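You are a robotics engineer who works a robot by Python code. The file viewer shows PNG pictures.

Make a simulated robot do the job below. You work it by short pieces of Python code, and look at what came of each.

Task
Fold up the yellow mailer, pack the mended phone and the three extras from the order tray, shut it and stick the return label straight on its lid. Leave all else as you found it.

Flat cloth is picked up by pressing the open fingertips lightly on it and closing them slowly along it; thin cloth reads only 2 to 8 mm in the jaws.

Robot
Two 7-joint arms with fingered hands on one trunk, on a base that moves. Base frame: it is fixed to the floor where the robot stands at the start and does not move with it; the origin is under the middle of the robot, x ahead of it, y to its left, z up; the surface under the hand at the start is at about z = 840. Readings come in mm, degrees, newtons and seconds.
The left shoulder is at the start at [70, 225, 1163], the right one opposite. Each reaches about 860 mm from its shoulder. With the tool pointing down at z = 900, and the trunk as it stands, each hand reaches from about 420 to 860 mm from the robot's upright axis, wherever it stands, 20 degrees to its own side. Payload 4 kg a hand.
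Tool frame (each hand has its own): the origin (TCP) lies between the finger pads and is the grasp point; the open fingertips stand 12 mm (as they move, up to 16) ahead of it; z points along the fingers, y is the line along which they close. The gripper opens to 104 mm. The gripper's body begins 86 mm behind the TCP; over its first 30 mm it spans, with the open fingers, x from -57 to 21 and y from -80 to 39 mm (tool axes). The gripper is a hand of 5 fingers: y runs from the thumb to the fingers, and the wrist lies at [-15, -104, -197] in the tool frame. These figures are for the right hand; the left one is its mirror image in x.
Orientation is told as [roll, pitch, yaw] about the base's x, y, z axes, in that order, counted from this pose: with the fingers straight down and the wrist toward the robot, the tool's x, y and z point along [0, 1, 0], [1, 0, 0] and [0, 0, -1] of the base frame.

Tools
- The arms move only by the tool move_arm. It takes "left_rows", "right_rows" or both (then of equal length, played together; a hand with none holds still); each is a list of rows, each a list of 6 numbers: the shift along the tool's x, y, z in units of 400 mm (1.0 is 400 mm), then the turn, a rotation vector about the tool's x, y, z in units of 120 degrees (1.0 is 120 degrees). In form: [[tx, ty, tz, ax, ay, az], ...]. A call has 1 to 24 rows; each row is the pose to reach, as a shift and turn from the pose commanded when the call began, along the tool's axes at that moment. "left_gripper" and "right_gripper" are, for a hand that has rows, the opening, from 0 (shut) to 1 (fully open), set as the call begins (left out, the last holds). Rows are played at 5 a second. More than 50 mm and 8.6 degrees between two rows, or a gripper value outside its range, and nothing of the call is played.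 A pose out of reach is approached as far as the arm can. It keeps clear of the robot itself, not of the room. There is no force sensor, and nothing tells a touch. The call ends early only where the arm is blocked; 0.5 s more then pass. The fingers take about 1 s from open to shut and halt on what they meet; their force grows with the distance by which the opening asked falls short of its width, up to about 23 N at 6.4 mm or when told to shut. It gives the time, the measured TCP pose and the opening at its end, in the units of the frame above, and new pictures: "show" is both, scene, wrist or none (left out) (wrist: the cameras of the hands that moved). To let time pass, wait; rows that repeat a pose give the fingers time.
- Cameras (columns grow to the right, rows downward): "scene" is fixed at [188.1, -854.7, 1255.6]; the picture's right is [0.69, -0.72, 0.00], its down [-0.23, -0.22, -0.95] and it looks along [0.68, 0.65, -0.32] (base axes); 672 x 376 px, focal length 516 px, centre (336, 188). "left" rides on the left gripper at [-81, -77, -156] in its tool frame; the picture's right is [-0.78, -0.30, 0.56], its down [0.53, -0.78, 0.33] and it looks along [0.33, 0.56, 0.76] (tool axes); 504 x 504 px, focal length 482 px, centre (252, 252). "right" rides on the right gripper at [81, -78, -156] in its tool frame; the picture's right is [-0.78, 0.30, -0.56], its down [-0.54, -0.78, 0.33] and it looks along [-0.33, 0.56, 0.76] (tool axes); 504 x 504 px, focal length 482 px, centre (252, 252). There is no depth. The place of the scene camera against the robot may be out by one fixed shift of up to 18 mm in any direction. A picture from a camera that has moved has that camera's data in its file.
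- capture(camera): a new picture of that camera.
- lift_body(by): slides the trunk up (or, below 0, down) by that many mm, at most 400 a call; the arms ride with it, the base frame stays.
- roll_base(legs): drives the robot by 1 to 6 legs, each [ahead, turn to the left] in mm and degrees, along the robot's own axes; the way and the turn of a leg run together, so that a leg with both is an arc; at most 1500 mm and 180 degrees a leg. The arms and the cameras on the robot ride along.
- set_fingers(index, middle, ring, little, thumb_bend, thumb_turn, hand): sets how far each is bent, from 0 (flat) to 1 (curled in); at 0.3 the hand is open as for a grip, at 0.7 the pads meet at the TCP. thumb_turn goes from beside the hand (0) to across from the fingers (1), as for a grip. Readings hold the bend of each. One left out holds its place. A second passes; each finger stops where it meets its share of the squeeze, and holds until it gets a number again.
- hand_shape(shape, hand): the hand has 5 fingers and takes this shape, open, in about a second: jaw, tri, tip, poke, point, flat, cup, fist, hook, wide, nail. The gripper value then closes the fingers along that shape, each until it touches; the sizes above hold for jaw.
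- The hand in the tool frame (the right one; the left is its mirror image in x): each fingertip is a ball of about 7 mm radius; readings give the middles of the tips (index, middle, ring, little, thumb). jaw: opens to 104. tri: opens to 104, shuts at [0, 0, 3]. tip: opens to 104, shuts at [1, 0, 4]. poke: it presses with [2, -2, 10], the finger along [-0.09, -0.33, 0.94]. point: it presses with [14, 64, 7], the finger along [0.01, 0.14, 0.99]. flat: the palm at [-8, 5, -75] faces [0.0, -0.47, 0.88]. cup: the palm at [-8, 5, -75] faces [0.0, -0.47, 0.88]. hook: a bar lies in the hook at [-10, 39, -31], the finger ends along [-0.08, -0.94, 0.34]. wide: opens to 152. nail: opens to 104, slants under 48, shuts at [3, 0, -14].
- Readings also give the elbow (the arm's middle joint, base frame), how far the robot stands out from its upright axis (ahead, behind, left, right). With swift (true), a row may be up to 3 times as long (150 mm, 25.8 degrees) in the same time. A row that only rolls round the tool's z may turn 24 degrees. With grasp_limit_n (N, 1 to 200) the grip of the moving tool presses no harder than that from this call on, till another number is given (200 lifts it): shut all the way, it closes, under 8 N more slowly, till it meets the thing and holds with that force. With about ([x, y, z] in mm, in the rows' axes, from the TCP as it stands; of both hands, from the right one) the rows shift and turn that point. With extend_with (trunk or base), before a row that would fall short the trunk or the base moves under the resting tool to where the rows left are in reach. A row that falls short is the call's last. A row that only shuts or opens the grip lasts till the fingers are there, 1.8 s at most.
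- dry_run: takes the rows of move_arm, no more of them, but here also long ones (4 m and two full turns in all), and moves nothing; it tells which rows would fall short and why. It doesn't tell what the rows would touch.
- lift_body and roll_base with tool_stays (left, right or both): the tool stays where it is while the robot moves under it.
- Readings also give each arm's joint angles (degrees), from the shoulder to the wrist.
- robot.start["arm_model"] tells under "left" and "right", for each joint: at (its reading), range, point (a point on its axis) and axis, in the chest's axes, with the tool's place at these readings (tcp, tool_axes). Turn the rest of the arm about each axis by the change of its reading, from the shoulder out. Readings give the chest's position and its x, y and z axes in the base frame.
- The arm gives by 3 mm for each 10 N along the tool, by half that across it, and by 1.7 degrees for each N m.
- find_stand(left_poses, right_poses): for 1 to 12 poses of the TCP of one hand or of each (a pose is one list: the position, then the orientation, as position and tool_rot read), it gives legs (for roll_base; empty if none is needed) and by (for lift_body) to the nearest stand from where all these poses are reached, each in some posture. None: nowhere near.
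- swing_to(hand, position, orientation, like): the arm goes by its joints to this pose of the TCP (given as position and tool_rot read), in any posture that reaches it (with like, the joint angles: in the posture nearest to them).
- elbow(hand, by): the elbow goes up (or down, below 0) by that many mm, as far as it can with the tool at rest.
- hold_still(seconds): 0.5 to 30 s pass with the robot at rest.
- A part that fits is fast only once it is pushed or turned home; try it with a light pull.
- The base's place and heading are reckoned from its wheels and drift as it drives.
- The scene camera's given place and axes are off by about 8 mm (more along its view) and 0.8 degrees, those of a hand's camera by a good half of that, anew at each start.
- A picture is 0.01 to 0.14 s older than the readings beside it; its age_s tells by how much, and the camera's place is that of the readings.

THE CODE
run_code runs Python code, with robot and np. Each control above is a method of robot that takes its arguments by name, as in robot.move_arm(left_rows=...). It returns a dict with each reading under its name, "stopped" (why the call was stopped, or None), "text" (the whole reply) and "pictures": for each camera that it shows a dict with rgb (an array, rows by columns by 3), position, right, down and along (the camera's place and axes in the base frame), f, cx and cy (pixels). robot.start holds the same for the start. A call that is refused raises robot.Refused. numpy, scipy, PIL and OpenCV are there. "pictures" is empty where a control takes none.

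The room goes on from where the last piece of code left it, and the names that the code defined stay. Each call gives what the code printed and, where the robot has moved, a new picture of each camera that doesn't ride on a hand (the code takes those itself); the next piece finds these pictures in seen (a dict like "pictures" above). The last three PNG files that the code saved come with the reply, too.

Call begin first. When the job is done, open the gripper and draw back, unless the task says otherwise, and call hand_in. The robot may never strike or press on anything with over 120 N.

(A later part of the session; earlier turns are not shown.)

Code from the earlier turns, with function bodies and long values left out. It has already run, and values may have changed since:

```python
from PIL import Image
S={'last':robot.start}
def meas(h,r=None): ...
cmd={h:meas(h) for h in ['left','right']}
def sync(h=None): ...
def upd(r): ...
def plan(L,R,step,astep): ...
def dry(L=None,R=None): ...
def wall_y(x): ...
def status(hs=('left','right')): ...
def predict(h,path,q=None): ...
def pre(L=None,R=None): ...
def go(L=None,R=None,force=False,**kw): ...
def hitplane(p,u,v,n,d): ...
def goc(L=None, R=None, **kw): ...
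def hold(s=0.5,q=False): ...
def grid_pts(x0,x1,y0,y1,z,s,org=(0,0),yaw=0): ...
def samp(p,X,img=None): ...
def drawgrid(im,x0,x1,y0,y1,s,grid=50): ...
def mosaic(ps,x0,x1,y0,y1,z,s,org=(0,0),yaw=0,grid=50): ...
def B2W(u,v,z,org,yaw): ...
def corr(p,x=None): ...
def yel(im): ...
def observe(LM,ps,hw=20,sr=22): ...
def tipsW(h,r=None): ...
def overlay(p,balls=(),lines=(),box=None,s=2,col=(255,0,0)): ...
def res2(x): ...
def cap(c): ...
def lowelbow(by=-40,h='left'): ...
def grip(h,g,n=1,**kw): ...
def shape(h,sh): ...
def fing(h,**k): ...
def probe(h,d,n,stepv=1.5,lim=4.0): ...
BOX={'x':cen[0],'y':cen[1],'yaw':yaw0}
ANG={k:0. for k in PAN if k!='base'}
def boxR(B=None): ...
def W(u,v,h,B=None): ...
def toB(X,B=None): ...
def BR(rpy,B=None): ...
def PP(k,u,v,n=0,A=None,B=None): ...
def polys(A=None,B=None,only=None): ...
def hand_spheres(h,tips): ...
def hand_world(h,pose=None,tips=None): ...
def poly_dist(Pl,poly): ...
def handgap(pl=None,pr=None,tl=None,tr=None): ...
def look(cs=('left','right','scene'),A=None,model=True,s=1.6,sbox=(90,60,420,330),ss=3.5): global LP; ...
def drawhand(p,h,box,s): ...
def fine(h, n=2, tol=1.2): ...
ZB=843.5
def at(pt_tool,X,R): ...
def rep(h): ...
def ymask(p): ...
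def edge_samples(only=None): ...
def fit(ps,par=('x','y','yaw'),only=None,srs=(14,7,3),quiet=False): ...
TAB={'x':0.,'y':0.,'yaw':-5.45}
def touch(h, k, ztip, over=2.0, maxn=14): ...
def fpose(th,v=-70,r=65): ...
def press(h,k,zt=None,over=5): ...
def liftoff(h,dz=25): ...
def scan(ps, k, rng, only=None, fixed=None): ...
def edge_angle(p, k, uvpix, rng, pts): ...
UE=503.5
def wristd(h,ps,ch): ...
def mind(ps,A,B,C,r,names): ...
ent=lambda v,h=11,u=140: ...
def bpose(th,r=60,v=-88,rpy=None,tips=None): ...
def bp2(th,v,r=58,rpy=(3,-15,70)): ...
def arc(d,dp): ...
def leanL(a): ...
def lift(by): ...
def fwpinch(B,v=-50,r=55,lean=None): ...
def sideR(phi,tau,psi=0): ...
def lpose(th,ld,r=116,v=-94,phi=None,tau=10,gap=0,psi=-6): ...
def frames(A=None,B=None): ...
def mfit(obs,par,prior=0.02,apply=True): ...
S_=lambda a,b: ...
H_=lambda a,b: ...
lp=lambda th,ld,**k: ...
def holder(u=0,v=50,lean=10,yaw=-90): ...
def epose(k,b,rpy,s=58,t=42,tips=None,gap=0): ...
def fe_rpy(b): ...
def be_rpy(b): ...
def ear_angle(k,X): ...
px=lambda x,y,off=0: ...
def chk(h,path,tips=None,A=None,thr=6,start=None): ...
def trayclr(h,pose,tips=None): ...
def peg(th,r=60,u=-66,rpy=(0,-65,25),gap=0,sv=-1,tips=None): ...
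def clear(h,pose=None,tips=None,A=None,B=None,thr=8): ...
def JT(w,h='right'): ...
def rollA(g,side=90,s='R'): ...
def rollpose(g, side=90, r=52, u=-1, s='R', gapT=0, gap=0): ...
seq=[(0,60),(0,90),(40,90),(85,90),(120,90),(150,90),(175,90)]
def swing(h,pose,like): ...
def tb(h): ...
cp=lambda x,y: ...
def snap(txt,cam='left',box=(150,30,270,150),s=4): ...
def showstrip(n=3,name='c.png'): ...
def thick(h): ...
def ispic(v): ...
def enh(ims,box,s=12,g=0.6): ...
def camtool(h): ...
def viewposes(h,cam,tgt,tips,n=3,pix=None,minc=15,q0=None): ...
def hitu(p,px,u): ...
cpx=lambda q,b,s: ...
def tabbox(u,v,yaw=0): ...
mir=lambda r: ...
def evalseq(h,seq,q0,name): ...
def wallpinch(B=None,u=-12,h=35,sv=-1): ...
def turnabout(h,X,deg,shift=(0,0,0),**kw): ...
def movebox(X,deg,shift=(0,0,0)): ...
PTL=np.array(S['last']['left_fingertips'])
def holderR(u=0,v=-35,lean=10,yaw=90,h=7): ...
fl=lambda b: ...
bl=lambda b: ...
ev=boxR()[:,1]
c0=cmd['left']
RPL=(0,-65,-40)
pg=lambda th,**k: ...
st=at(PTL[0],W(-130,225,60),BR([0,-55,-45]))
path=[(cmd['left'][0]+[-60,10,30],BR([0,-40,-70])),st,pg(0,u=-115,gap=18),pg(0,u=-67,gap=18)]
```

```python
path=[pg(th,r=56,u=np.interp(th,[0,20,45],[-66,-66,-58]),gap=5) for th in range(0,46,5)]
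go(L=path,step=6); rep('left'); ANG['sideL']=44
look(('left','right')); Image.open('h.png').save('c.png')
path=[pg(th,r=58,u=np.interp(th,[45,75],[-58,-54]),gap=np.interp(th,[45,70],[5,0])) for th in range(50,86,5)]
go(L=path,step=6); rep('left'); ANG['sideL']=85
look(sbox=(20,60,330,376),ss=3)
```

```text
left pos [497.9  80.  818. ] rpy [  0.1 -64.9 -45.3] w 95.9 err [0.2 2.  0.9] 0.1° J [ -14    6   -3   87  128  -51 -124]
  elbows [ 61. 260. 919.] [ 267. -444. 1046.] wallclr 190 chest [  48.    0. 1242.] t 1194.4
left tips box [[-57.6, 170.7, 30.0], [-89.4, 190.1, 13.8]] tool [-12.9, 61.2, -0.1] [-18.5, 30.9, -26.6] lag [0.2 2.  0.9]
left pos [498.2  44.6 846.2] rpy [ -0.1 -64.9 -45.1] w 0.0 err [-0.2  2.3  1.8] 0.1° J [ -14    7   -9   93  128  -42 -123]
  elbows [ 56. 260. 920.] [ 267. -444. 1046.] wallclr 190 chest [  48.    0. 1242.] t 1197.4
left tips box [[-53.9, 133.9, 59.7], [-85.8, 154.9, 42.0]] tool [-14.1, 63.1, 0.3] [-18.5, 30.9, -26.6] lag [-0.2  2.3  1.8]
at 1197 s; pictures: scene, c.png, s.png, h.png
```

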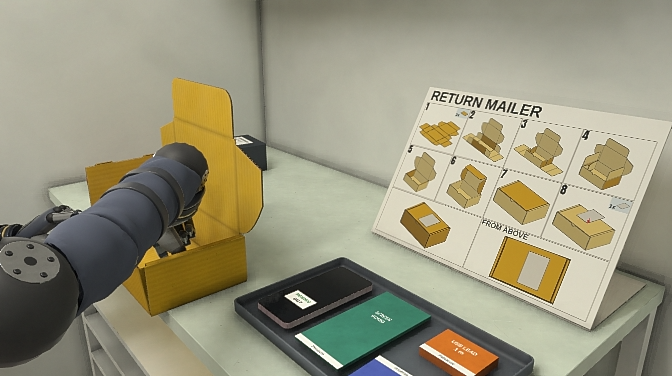

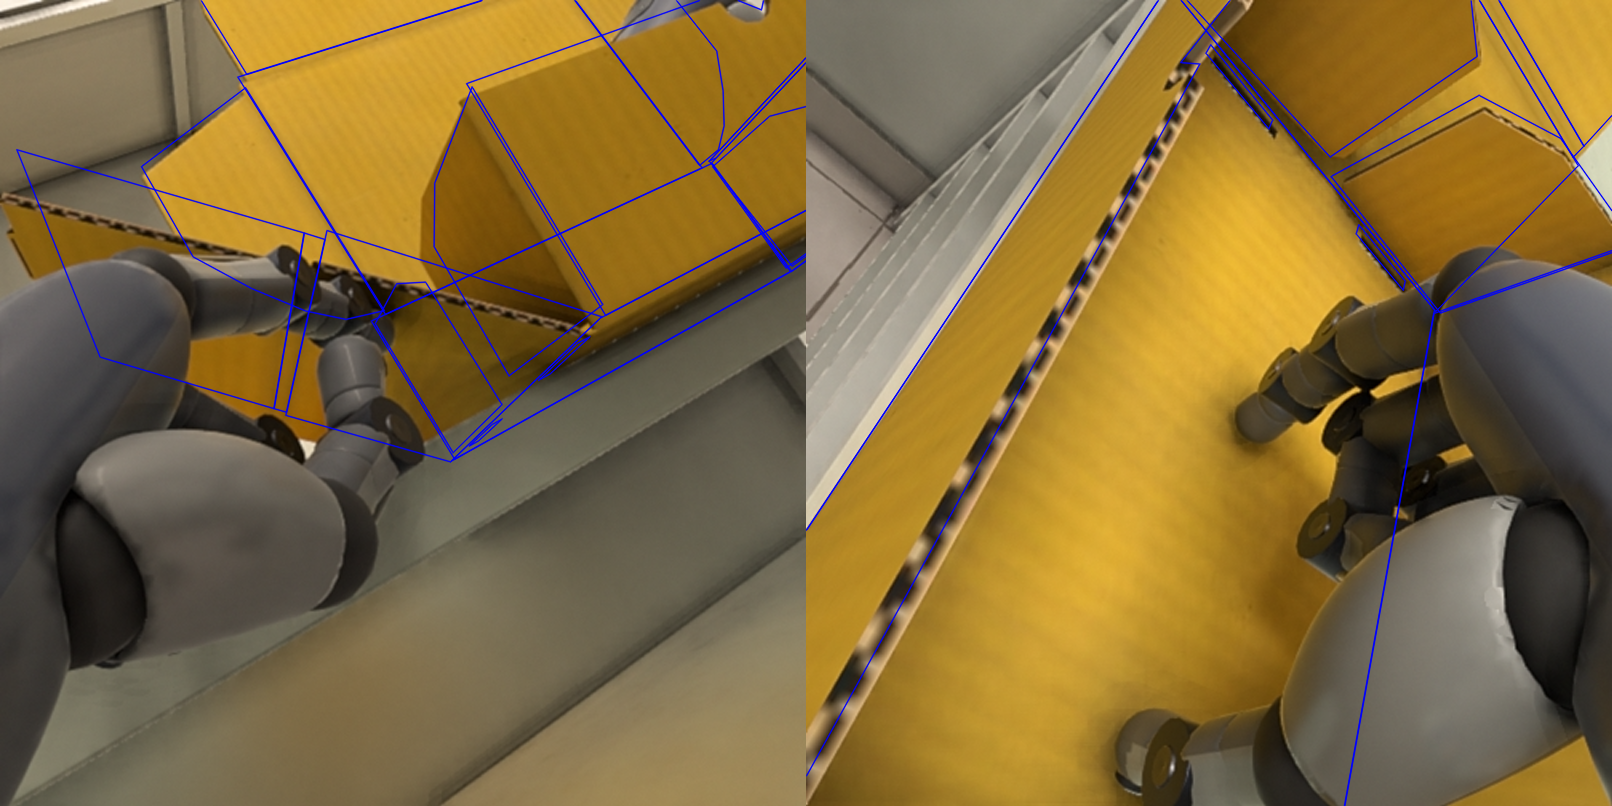

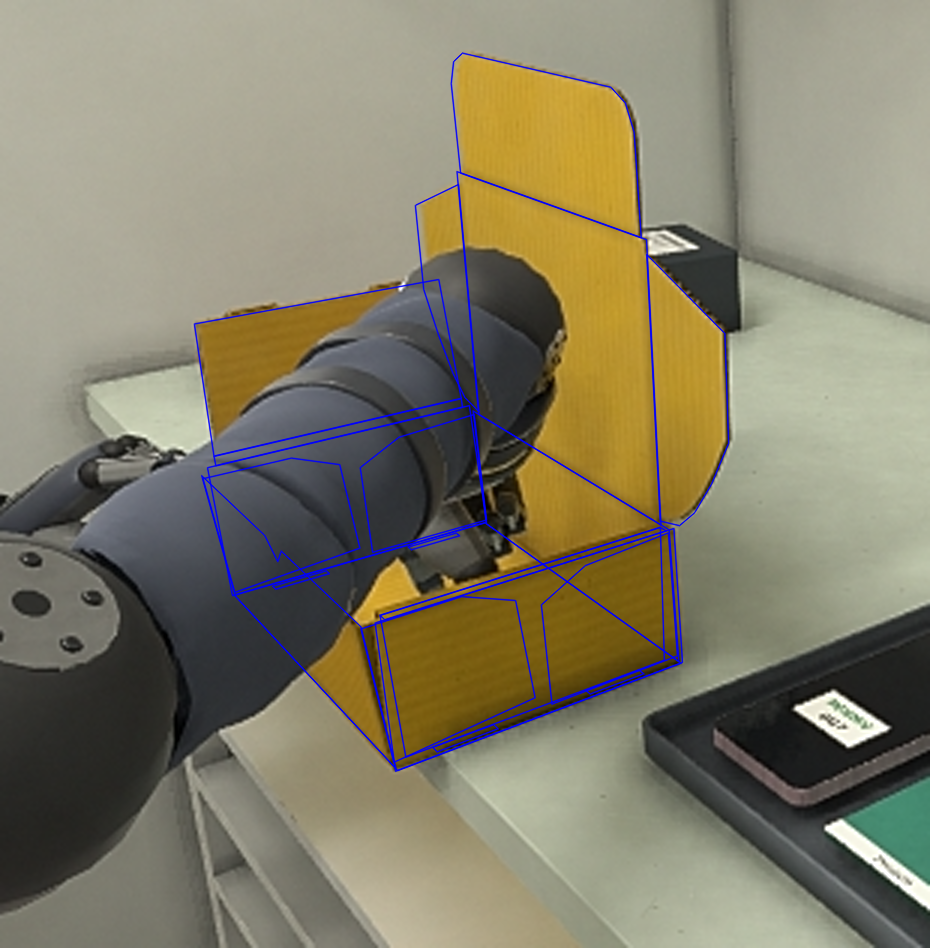

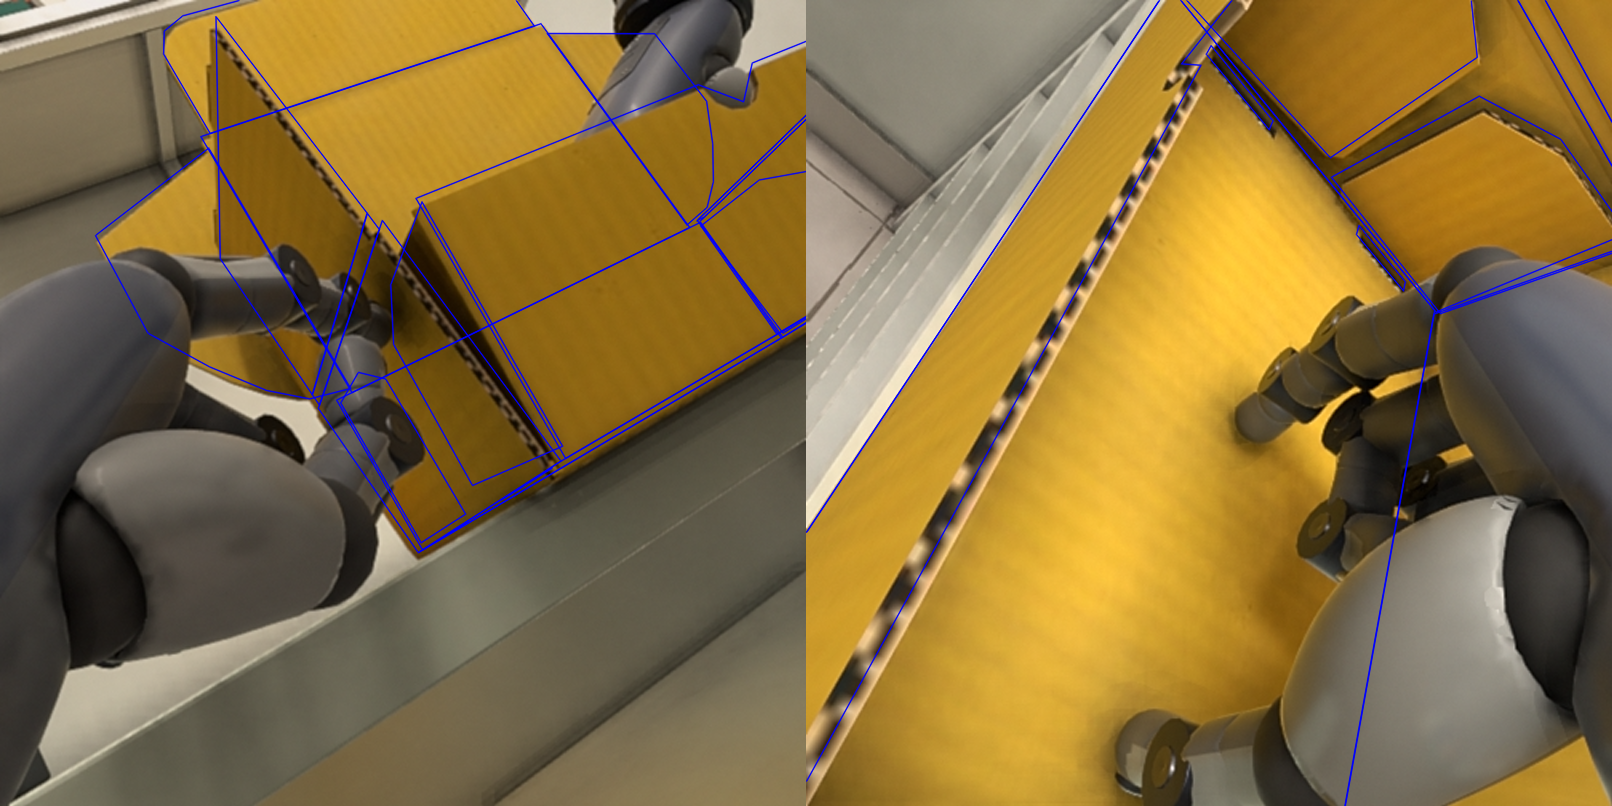

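```python
go(L=pg(90,r=58,u=-56),step=4); rep('left')
hold(25,True)
go(L=[pg(th,r=58,u=-58) for th in (80,70,60,52)],step=10)
go(L=(cmd['left'][0]-boxR()[:,0]*45+[0,0,15],None))
ANG['sideL']=67
print([clear('right',None,None,rollA(g,s='L'),thr=40).get('inL') for g in (90,100,110,120,130)],[handgap(rollpose(g,s='L',r=55)[0],None,JT(rollpose(g,s='L',r=55)[1],'left'),None)[0] for g in (100,120,135,150)])
look(); fit(list(LP.values()),par=('x','y','yaw','sideL')); look(sbox=(20,60,330,376),ss=3)
```

```text
left pos [495.3  39.  846.3] rpy [ -0.4 -64.9 -44.9] w 95.9 err [-0.7  1.5  0.9] 0.2° J [ -15    7  -10   94  128  -42 -123]
  elbows [ 56. 263. 918.] [ 267. -444. 1046.] wallclr 188 chest [  48.    0. 1242.] t 1198.1
left tips box [[-56.0, 129.9, 58.9], [-88.2, 149.2, 42.1]] tool [-12.6, 61.8, -0.2] [-18.5, 30.9, -26.6] lag [-0.7  1.5  0.9]
left pos [496.8  71.9 828.8] rpy [  0.2 -64.9 -45.4] w 95.9 err [-0.2  0.5  1.2] 0.1° J [ -14    8   -6   90  130  -47 -124]
  elbows [ 60. 271. 918.] [ 267. -444. 1046.] wallclr 179 chest [  48.    0. 1242.] t 1225.0
left pos [449.7  76.5 843.5] rpy [  0.3 -64.8 -45.4] w 95.9 err [-2.5  1.1  0.9] 0.2° J [ -23   10   -5   98  130  -47 -125]
  elbows [ 13. 279. 931.] [ 267. -444. 1046.] wallclr 175 chest [  48.    0. 1242.] t 1225.9
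[('i1', 20.3), ('i1', 14.0), ('i1', 10.9), ('i2', 16.5), ('i2', 24.3)] [31, 25, 21, 25]
fit {'x': 549.2, 'y': -124.7, 'yaw': -5.7, 'sideL': 65.2} n [28, 56, 259] med 0.52
at 1226 s; pictures: scene, s.png, h.png
```

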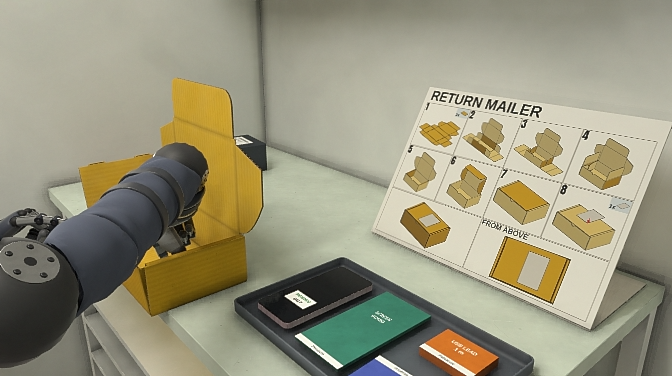

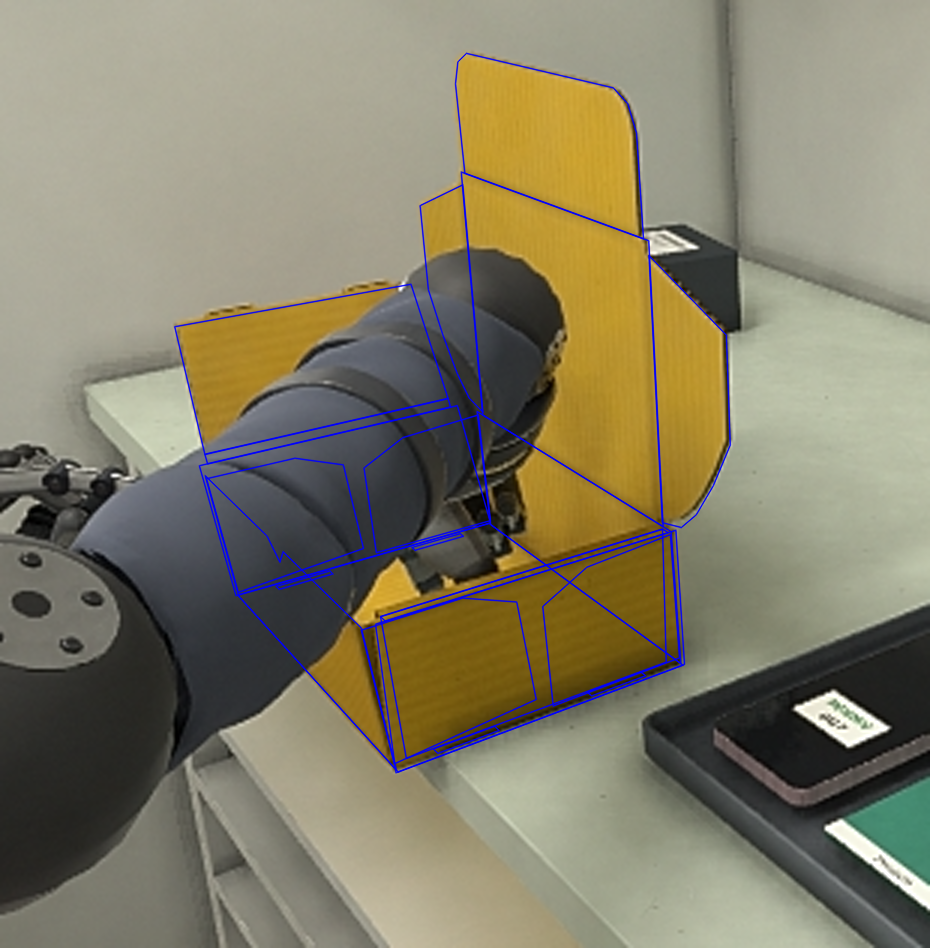

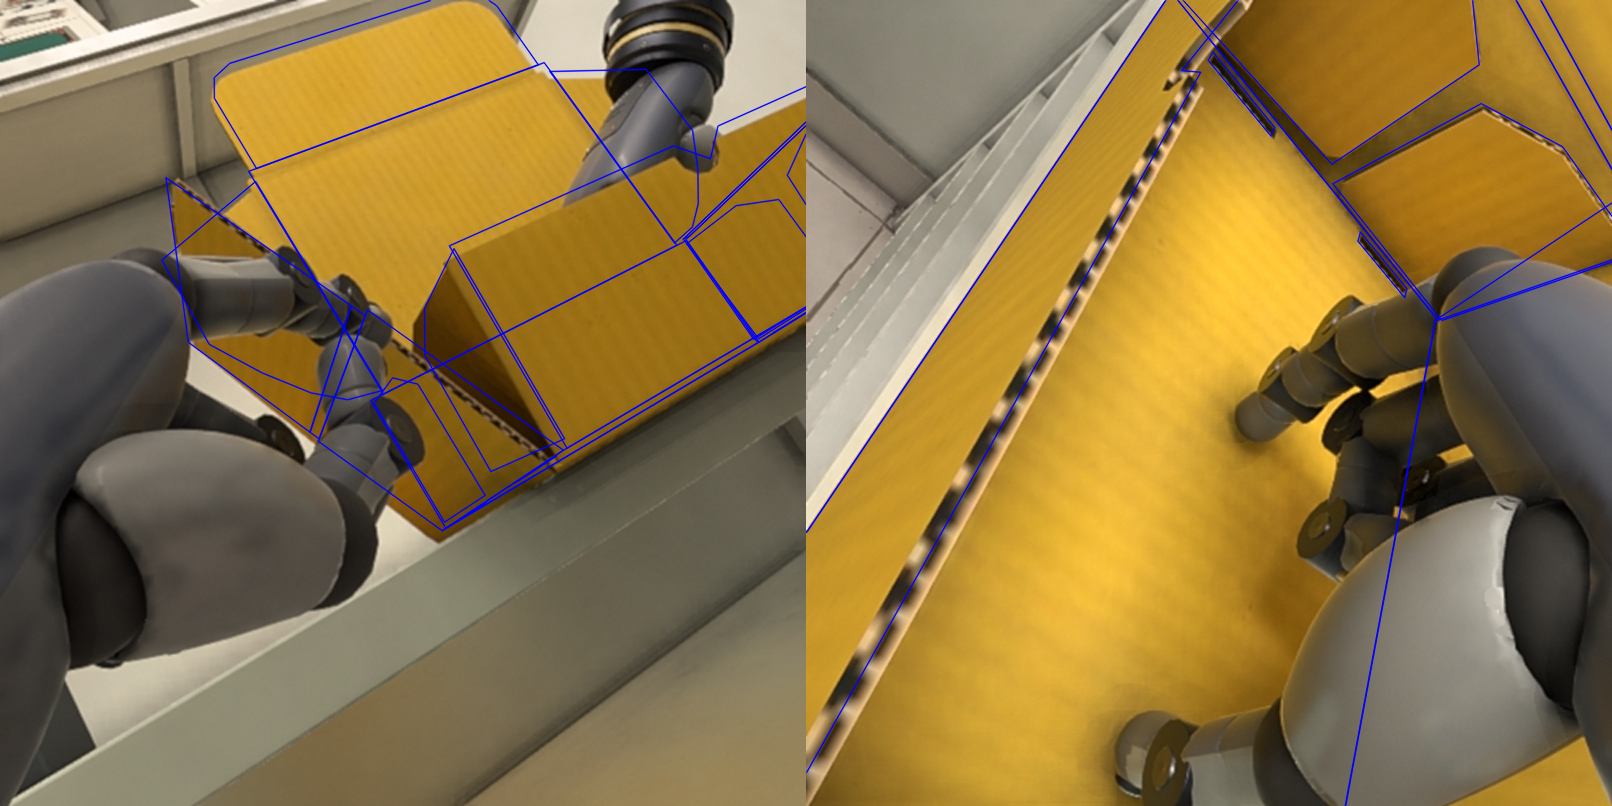

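```python
BOX.update(x=548.8,y=-123.2,yaw=-5.3)
go(R=(cmd['right'][0]+[0,0,22],None),step=8,quiet=True); sync('right')
grip('right',0.42,n=4); RT=np.array(S['last']['right_fingertips'])
ps=holderR(v=-44); print(clear('right',ps,RT,thr=12),[clear('right',ps,RT,rollA(g,s='L'),thr=60).get('inL') for g in (100,110,120)])
go(R=(ps[0]+[0,0,9],ps[1]),quiet=True); fine('right'); touch('right',0,ZB+9,over=5)
sync('left')
rp=lambda g,sd=90,**k: rollpose(g,sd,s='L',**k)
p0,w,tau=rp(0,56,gap=12)
path=[(cmd['left'][0]+[-10,40,70],BR([0,-55,-50])),(p0[0]+[-50,35,10],BR([0,-48,-78]))]
print(chk('left',path,PTL,thr=15)); pre(L=path)
go(L=path)
shape('left','jaw'); grip('left',w/104,n=3)
pre(L=[p0]+[rp(g,sd)[0] for g,sd in seq]); print(chk('left',[p0],JT(w,'left'),thr=12))
```

```text
{'base': ('i3', -2.3), 'feR': ('t1', 6.4), 'beR': ('t1', 11.3), 'sideR': ('t1', 9.4), 'spR': ('t1', 4.8), 'inR': ('t1', 3.7), 'table': ('i3', 0.7)} [('i1', 30.6), ('i1', 29.2), ('i1', 34.4)]
right tips box [[-0.2, -15.0, 9.1], [-0.9, -72.7, 10.2]] tool [0.9, 28.5, 4.2] [1.1, -29.2, 2.9] lag [0.4 0.5 5.2]
{'hand': (170, 'i3', 'i1')}
pred left J [ 13.  41. -20.  90. 128. -68. -89.] maxerr 0.0 elbow [196. 438. 999.] minwallclr -1
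Traceback (most recent call last):
  File "code147", line 12, in <module>
    go(L=path)
    ~~^^^^^^^^
  File "code8", line 36, in go
    if m<22 and m<clr()-3: raise RuntimeError('predicted wall clearance %.0f'%m)
                           ^^^^^^^^^^^^^^^^^^^^^^^^^^^^^^^^^^^^^^^^^^^^^^^^^^^^^
RuntimeError: predicted wall clearance -1
at 1232 s; pictures: scene
```

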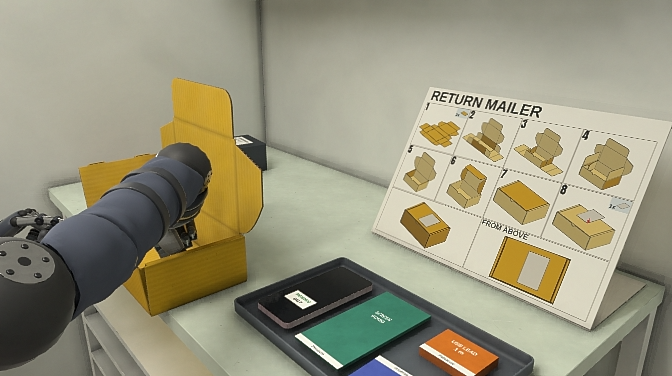

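```python
def goL(path,tries=3,minc=45,**kw):
    # left move in short legs, lowering the elbow whenever it nears the wall
    path=path if isinstance(path,list) else [path]
    rows=plan(path,None,kw.pop('step',35),7)['left']; i=0
    while i<len(rows):
        o=predict('left',rows[i:]); cl=[wall_y(x[2][0])-x[2][1]-75 for x in o]
        n=next((k for k,c in enumerate(cl) if c<minc),len(cl))
        if n>0: go(L=rows[i:i+n],quiet=True,**kw); i+=n; tries=3
        if i<len(rows):
            if tries==0: raise RuntimeError('wall')
            tries-=1; c=cmd['left']; upd(robot.elbow(hand='left',by=-30)); cmd['left']=c
    status(['left'])
goL(path)
shape('left','jaw'); grip('left',w/104,n=3)
pre(L=[p0]+[rp(g,sd)[0] for g,sd in seq]); print(chk('left',[p0],JT(w,'left'),thr=12))
```

```text
left pos [512.4 154.9 925.2] rpy [  0.4 -48.3 -83.3] w 95.9 err [ 3.3  2.3 -1.1] 0.5° J [ 10  23   2  89 107 -86 -80]
  elbows [191. 350. 945.] [ 264. -450. 1049.] wallclr 87 chest [  48.   -2. 1242.] t 1236.5
pred left J [ 38.  11. -39.  84.  62. -85. -53.] maxerr 0.0 elbow [332. 274. 994.] minwallclr 92
{'hand': (197, 'm3', 'i1')}
at 1239 s; pictures: scene
```

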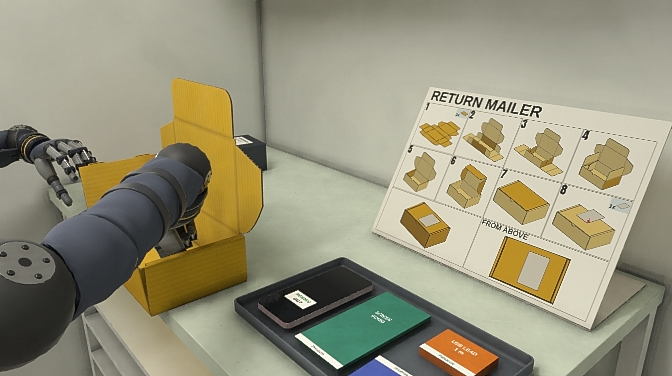

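```python
go(R=(cmd['right'][0]-[0,0,2.5],None),quiet=True)
go(L=p0); fine('left')
path=[rp(0,s)[0] for s in (62,70,78,86)]+[rp(g)[0] for g in (0,10,20,30,40,50,60)]
go(L=path,step=7); print(tb('left'))
ANG.update(rollA(60,s='L')); look(('left','right')); Image.open('h.png').save('c.png')
go(L=[rp(g,gapT=2.5)[0] for g in (68,76,85,93,100)],step=6,quiet=True); print(100,tb('left'))
ANG.update(rollA(100,s='L')); look(sbox=(20,60,330,376),ss=3)
```

```text
left pos [562.7 117.3 917.1] rpy [  0.2 -48.4 -95.6] w 68.2 err [ 3.6 -0.3  0.8] 0.4° J [ 28  18  -8  65 105 -96 -88]
  elbows [288. 320. 974.] [ 263. -451. 1045.] wallclr 108 chest [  48.    0. 1242.] t 1240.7
left pos [548.7 -15.7 935.5] rpy [  0.  -45.  -94.9] w 68.3 err [2.1 1.1 1.7] 0.4° J [ 27  11 -20  78  98 -80 -77]
  elbows [286. 280. 959.] [ 264. -454. 1046.] wallclr 149 chest [4.800e+01 1.000e+00 1.241e+03] t 1248.4
[[-15.7, 74.3, 118.4], [1.6, 75.9, 118.0], [17.6, 77.4, 120.7], [-9.8, 133.1, 60.4]]
100 [[-16.5, 61.4, 84.1], [0.8, 63.0, 84.0], [16.8, 63.9, 86.9], [-10.6, 131.3, 40.0]]
at 1250 s; pictures: scene, c.png, s.png, h.png
```

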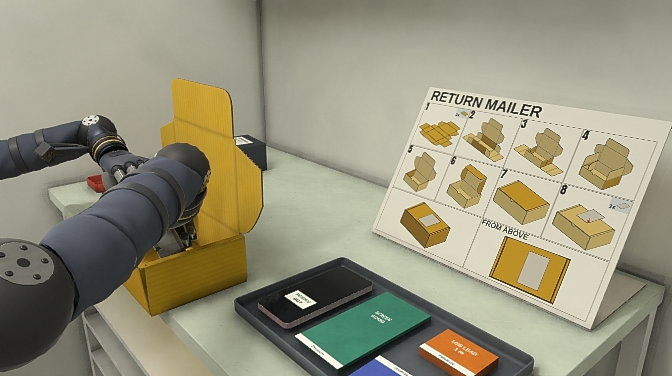

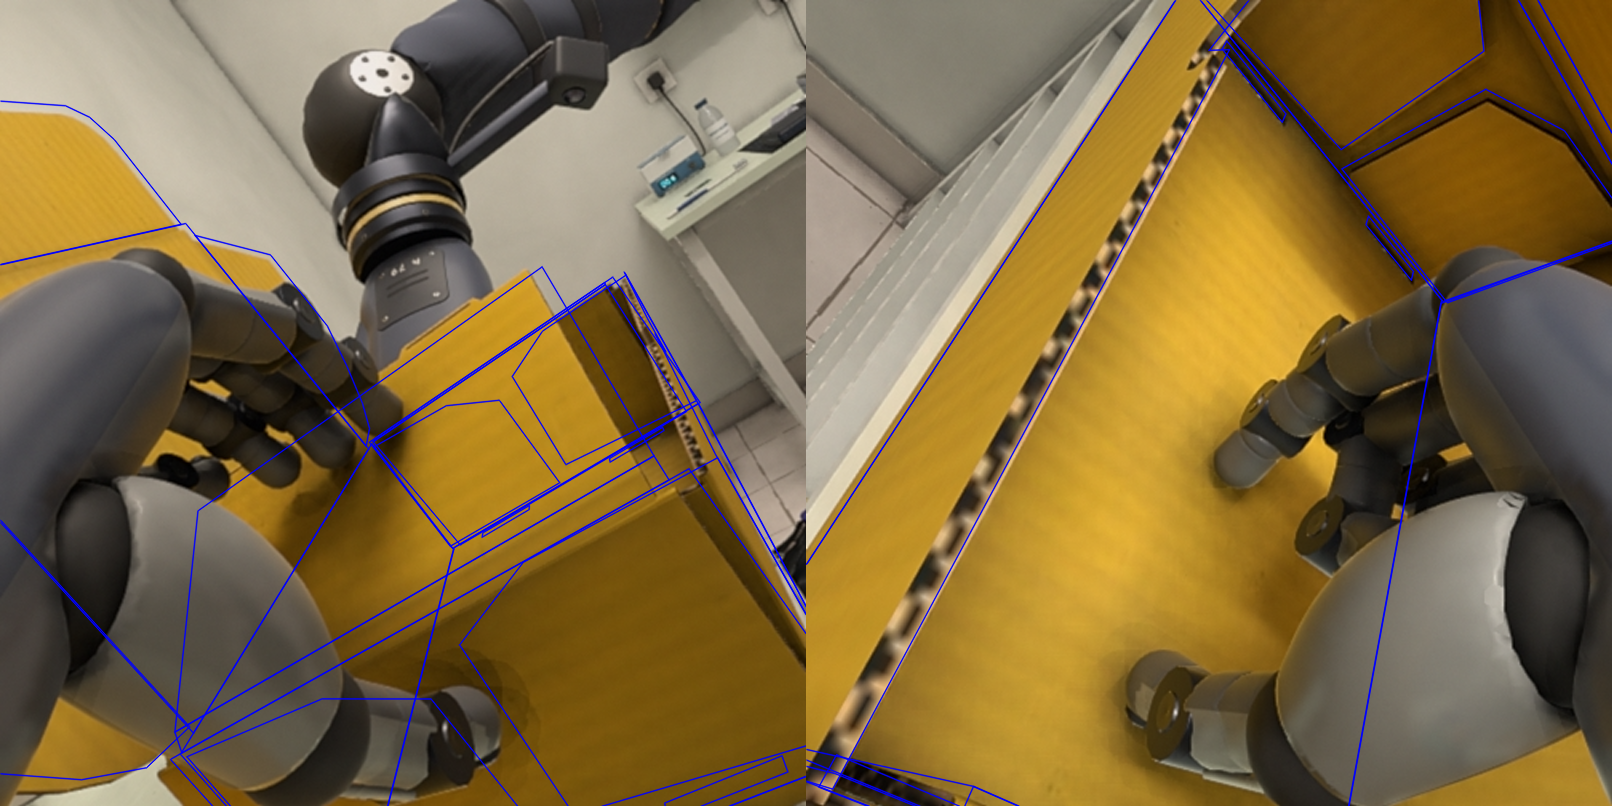

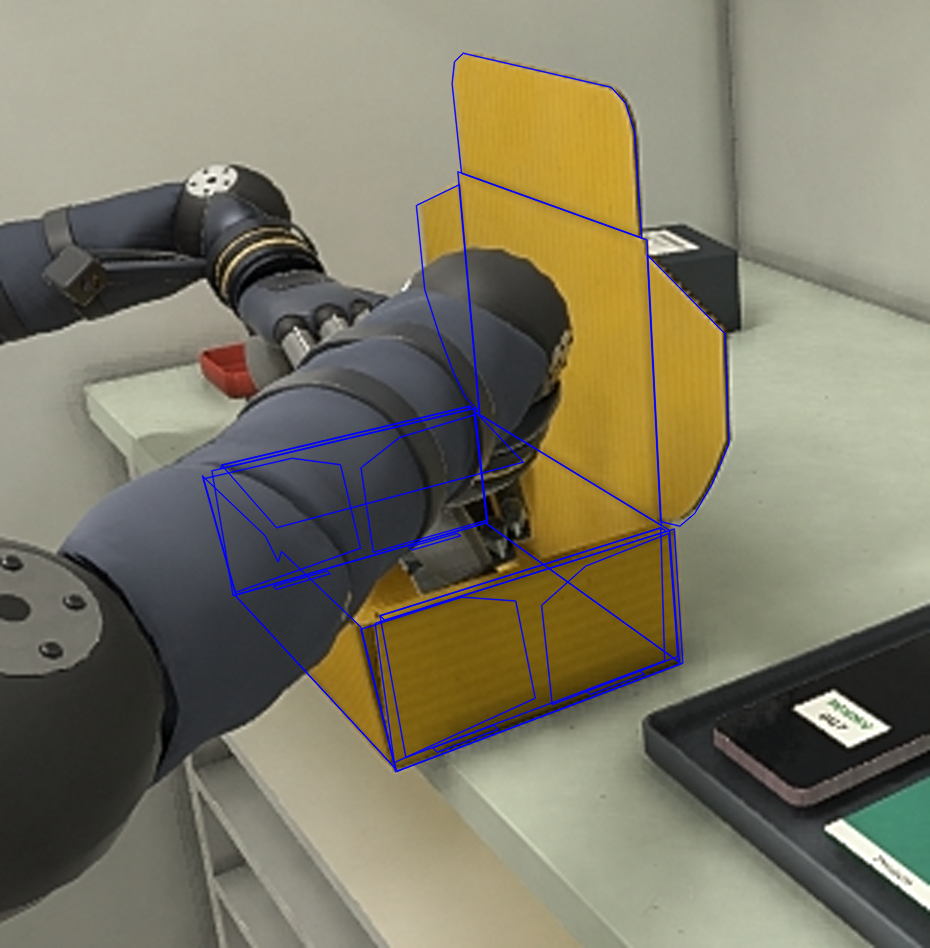

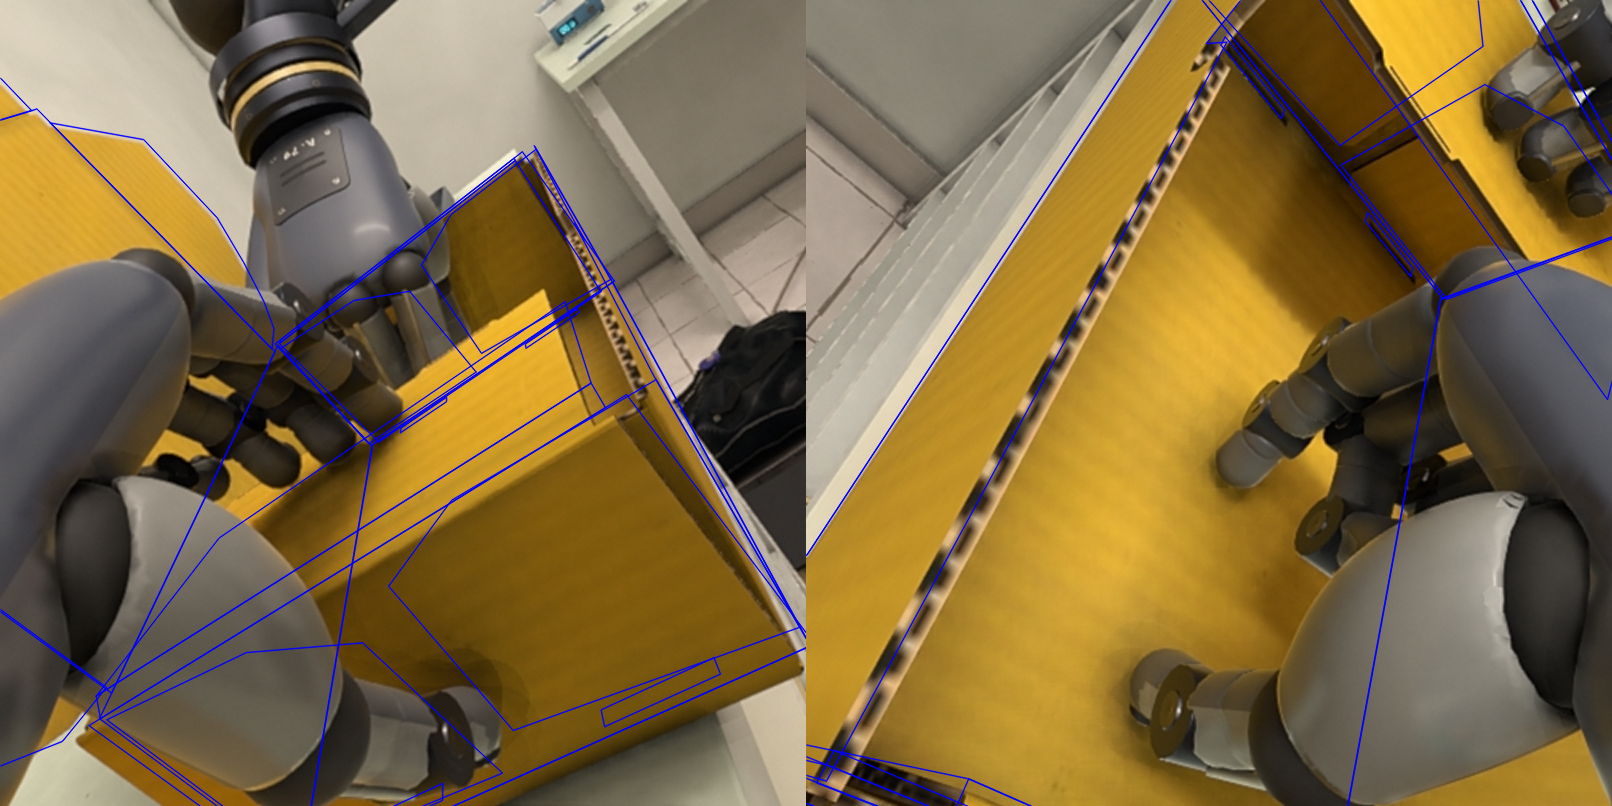

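```python
for g,r in ((110,52),(120,53),(130,55),(140,58),(149,61),(156,63)):
    ps,w,tau=rp(g,r=r,gapT=2.5); go(L=ps,gl=w/104,step=5,astep=3,quiet=True); print(g,round(w),tb('left'),'want',toB(ps[0]+ps[1]@JT(w,'left')[1]).round(1),toB(ps[0]+ps[1]@JT(w,'left')[4]).round(1))
hold(15,True)
ANG.update(rollA(156,s='L')); look(('left','right'),model=False)
```

```text
110 62 [[-17.3, 63.0, 72.4], [-0.2, 61.6, 72.4], [15.7, 65.2, 75.8], [-12.3, 131.0, 37.7]] want [-1.  60.9 71.4] [-12.  129.7  37.7]
120 57 [[-17.4, 66.2, 61.6], [-0.6, 65.4, 61.8], [15.4, 70.8, 63.9], [-12.0, 126.4, 37.8]] want [-1.  62.2 61.6] [-12.  129.6  36.1]
130 53 [[-17.4, 65.3, 53.7], [-0.0, 64.1, 54.1], [15.2, 70.0, 56.1], [-11.4, 130.0, 33.9]] want [-1.  64.4 51.5] [-12.  129.4  32.7]
140 48 [[-17.1, 71.1, 44.3], [-0.8, 70.7, 43.3], [15.1, 71.9, 46.7], [-12.0, 126.2, 32.2]] want [-1.  68.  40.8] [-12.  129.3  28.5]
149 42 [[-16.7, 78.2, 34.6], [0.7, 77.2, 35.0], [16.1, 75.7, 38.6], [-11.1, 127.0, 27.8]] want [-1.  72.9 31.4] [-12.  129.2  24.4]
156 36 [[-17.6, 82.6, 26.0], [-1.1, 80.8, 26.1], [15.6, 79.0, 29.1], [-12.1, 126.4, 23.3]] want [-1.  78.1 24.8] [-12.  129.1  21.1]
at 1271 s; pictures: scene, h.png
```

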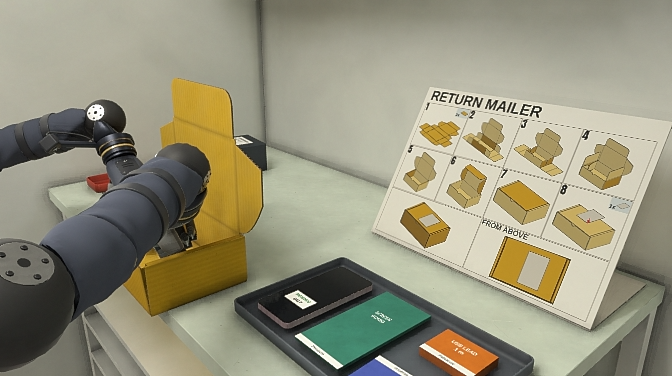

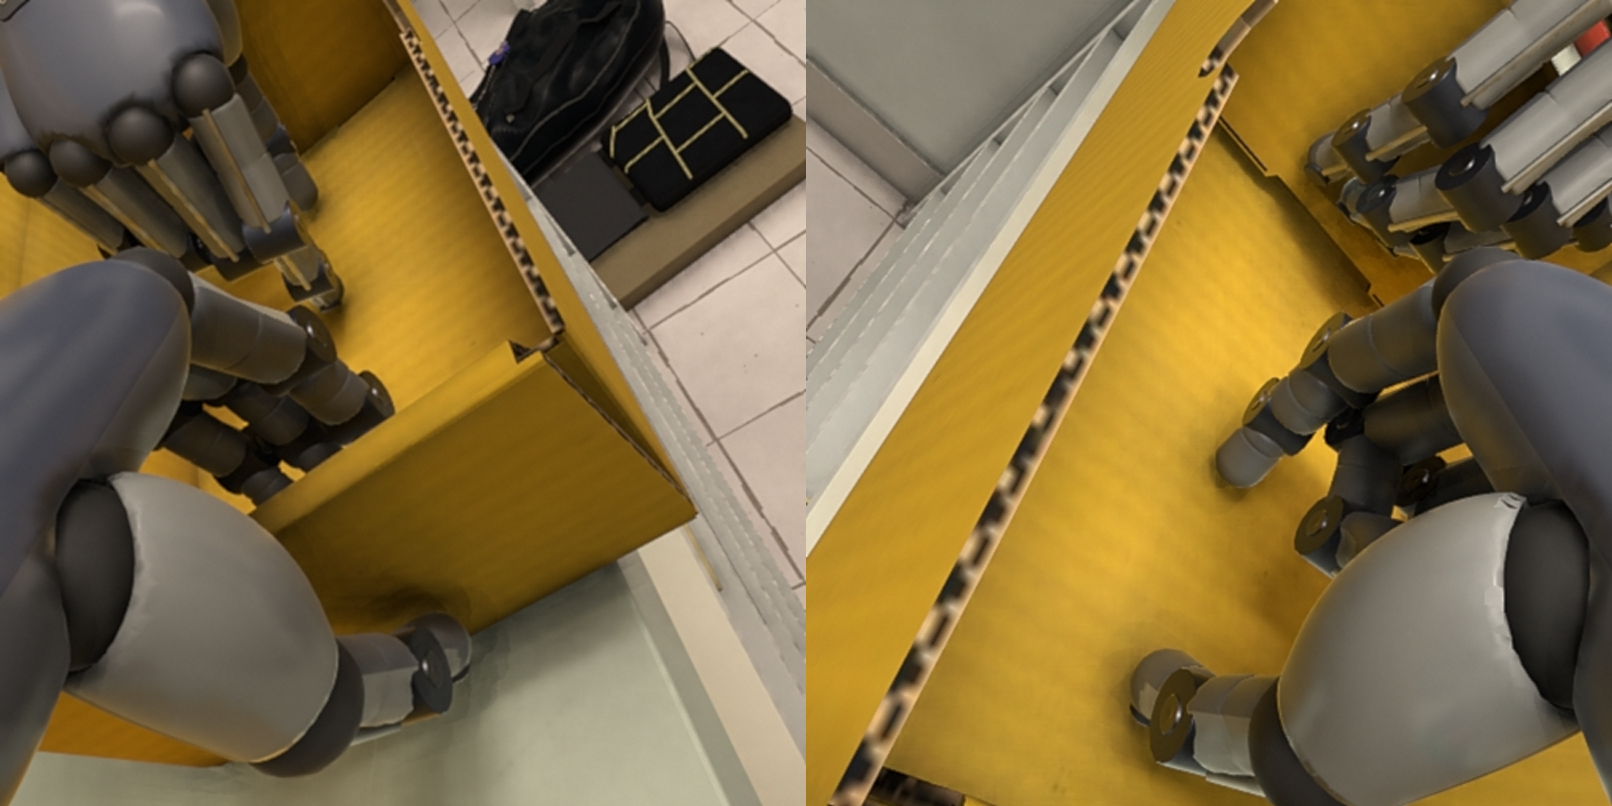

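```python
strip=[]; bx=(240,30,360,150)
snap('156','right',bx)
for g in (166,174,180):
    ps,w,tau=rp(g,r=63,gapT=1.5); go(L=ps,gl=w/104,step=5,astep=3,quiet=True); print(g,round(w),thick('left'),tb('left'),(meas('left')[0]-cmd['left'][0]).round(1)); snap('%d'%g,'right',bx)
grip('left',4/104,n=3); print(thick('left'),tb('left'),(meas('left')[0]-cmd['left'][0]).round(1)); snap('w4','right',bx)
hold(2,True); snap('later','right',bx)
showstrip()
```

```text
166 25 21.4 [[-17.3, 90.8, 21.2], [0.0, 90.2, 21.9], [16.9, 88.3, 25.6], [-10.7, 126.9, 21.3]] [1.4 3.2 1.4]
174 17 20.3 [[-16.8, 91.7, 21.1], [-0.1, 90.7, 21.9], [16.0, 90.4, 25.0], [-10.5, 126.5, 22.5]] [ 0.9 -0.4  4.3]
180 10 19.2 [[-16.8, 92.0, 22.0], [-0.5, 91.2, 21.5], [15.6, 90.8, 24.5], [-11.4, 125.8, 21.7]] [ 0.4 -3.   5.5]
19.2 [[-16.8, 92.2, 22.1], [-0.5, 91.4, 21.5], [15.6, 91.0, 24.6], [-11.4, 126.0, 21.7]] [ 0.4 -2.8  5.5]
at 1276 s; pictures: scene, c.png
```

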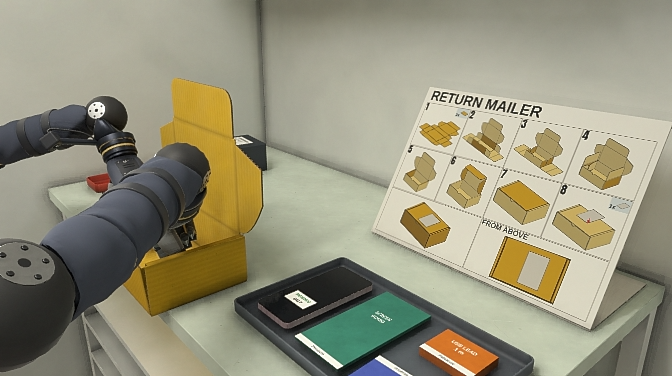

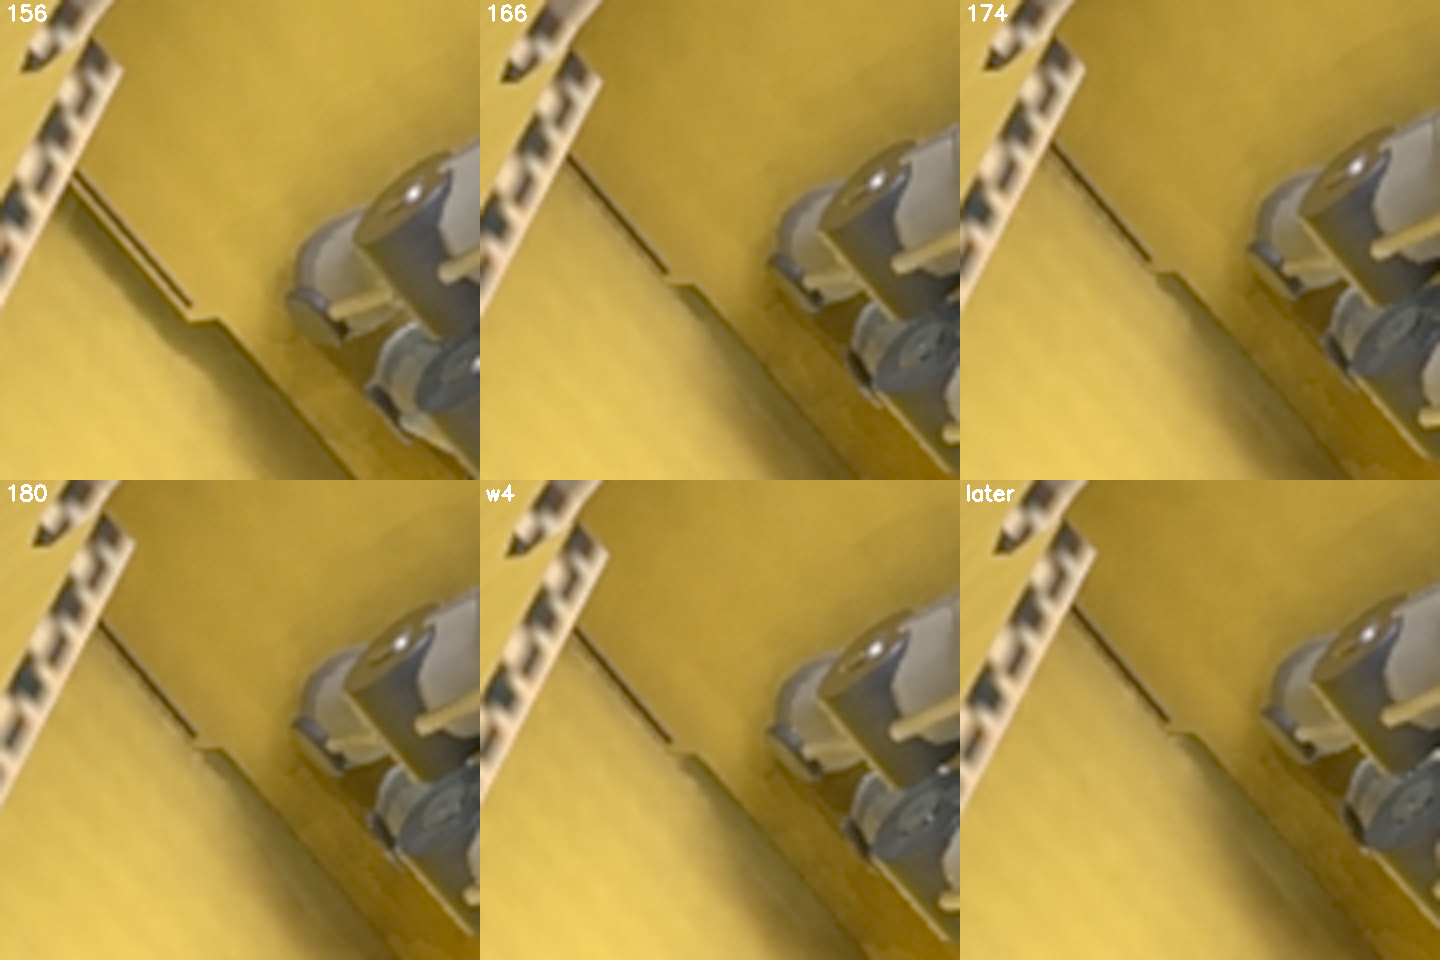

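```python
strip=[]
go(L=(cmd['left'][0]+[0,0,4]-boxR()[:,1]*3,None),gl=34/104,quiet=True); sync('left')
go(L=(W(-12,110,16),BR([0,0,-90])),step=5,quiet=True); fine('left'); print(tb('left')); snap('open','right',bx)
go(L=(W(-12,114.5,17.5),None),gl=0,step=1.2,quiet=True,grasp_limit_n=200); print(thick('left'),tb('left'),(meas('left')[0]-cmd['left'][0]).round(1)); snap('shut','right',bx)
hold(1,True); print(thick('left'),tb('left'),(meas('left')[0]-cmd['left'][0]).round(1)); snap('later','right',bx)
showstrip()
```

```text
[[-19.4, 87.7, 11.6], [-1.8, 86.3, 10.8], [13.5, 85.8, 15.9], [-12.6, 135.8, 12.4]]
15.8 [[-18.1, 95.4, 14.2], [-1.2, 94.5, 12.2], [16.5, 95.3, 17.0], [-12.2, 125.7, 14.2]] [ 0.1 -1.8 -0.7]
5.6 [[-16.6, 104.4, 13.1], [-0.3, 103.4, 12.4], [16.0, 103.7, 17.5], [-11.5, 124.5, 14.6]] [ 0.9  0.8 -1.5]
at 1281 s; pictures: scene, c.png
```

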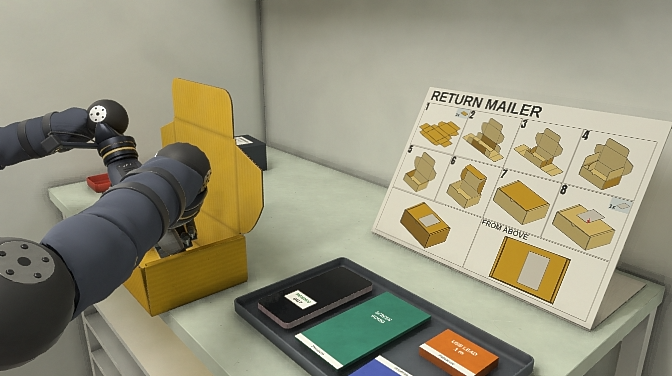

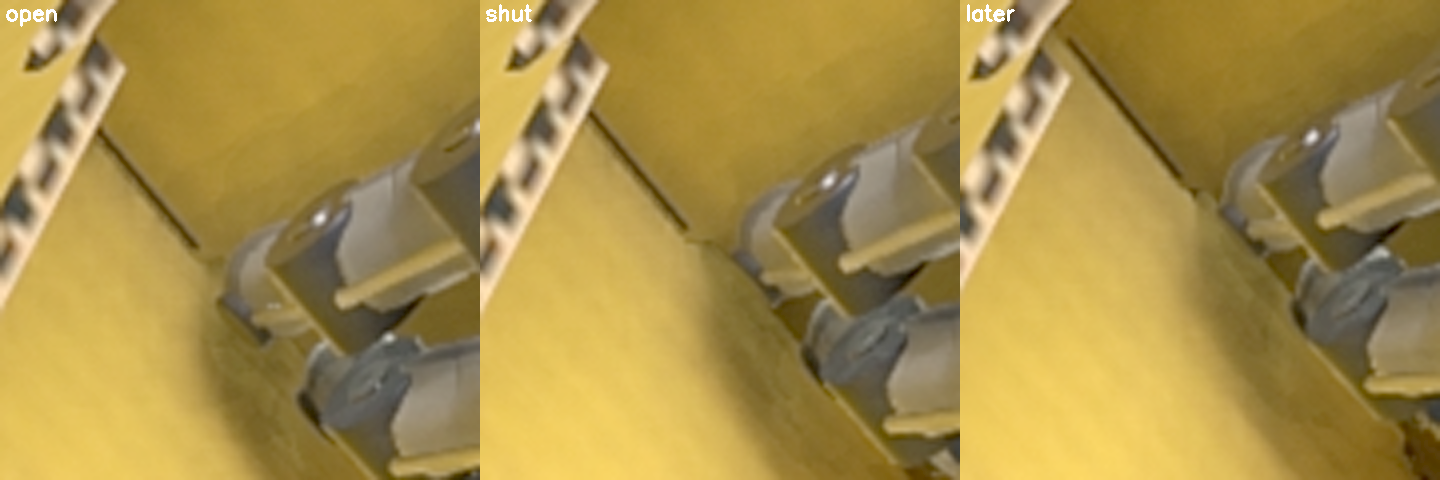

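```python
strip=[]; bx=(255,25,345,115)
hold(2,True); print(thick('left'),tb('left')); snap('held','right',bx,5)
for i in range(2):
    go(L=(cmd['left'][0]-[0,0,2.5],None),quiet=True); print(thick('left'),(meas('left')[0]-cmd['left'][0]).round(1))
snap('down5','right',bx,5)
grip('left',11/104,n=4); print(thick('left'),tb('left')); snap('w11','right',bx,5)
go(L=(cmd['left'][0]+[0,0,3],None),gl=22/104,quiet=True); hold(1,True); print(thick('left'),tb('left')); snap('w22','right',bx,5)
showstrip(2)
```

```text
3.1 [[-17.6, 105.3, 12.9], [0.2, 104.3, 13.2], [16.6, 102.1, 17.0], [-11.4, 122.9, 15.2]]
3.1 [1.3 0.6 1.5]
3.1 [1.1 0.5 3.5]
9.2 [[-18.8, 102.3, 10.8], [-1.4, 102.1, 10.3], [15.3, 102.0, 14.7], [-12.3, 126.4, 11.5]]
22.4 [[-16.8, 96.7, 9.8], [0.1, 95.9, 11.5], [17.3, 94.5, 13.7], [-9.8, 133.7, 11.7]]
at 1288 s; pictures: scene, c.png
```

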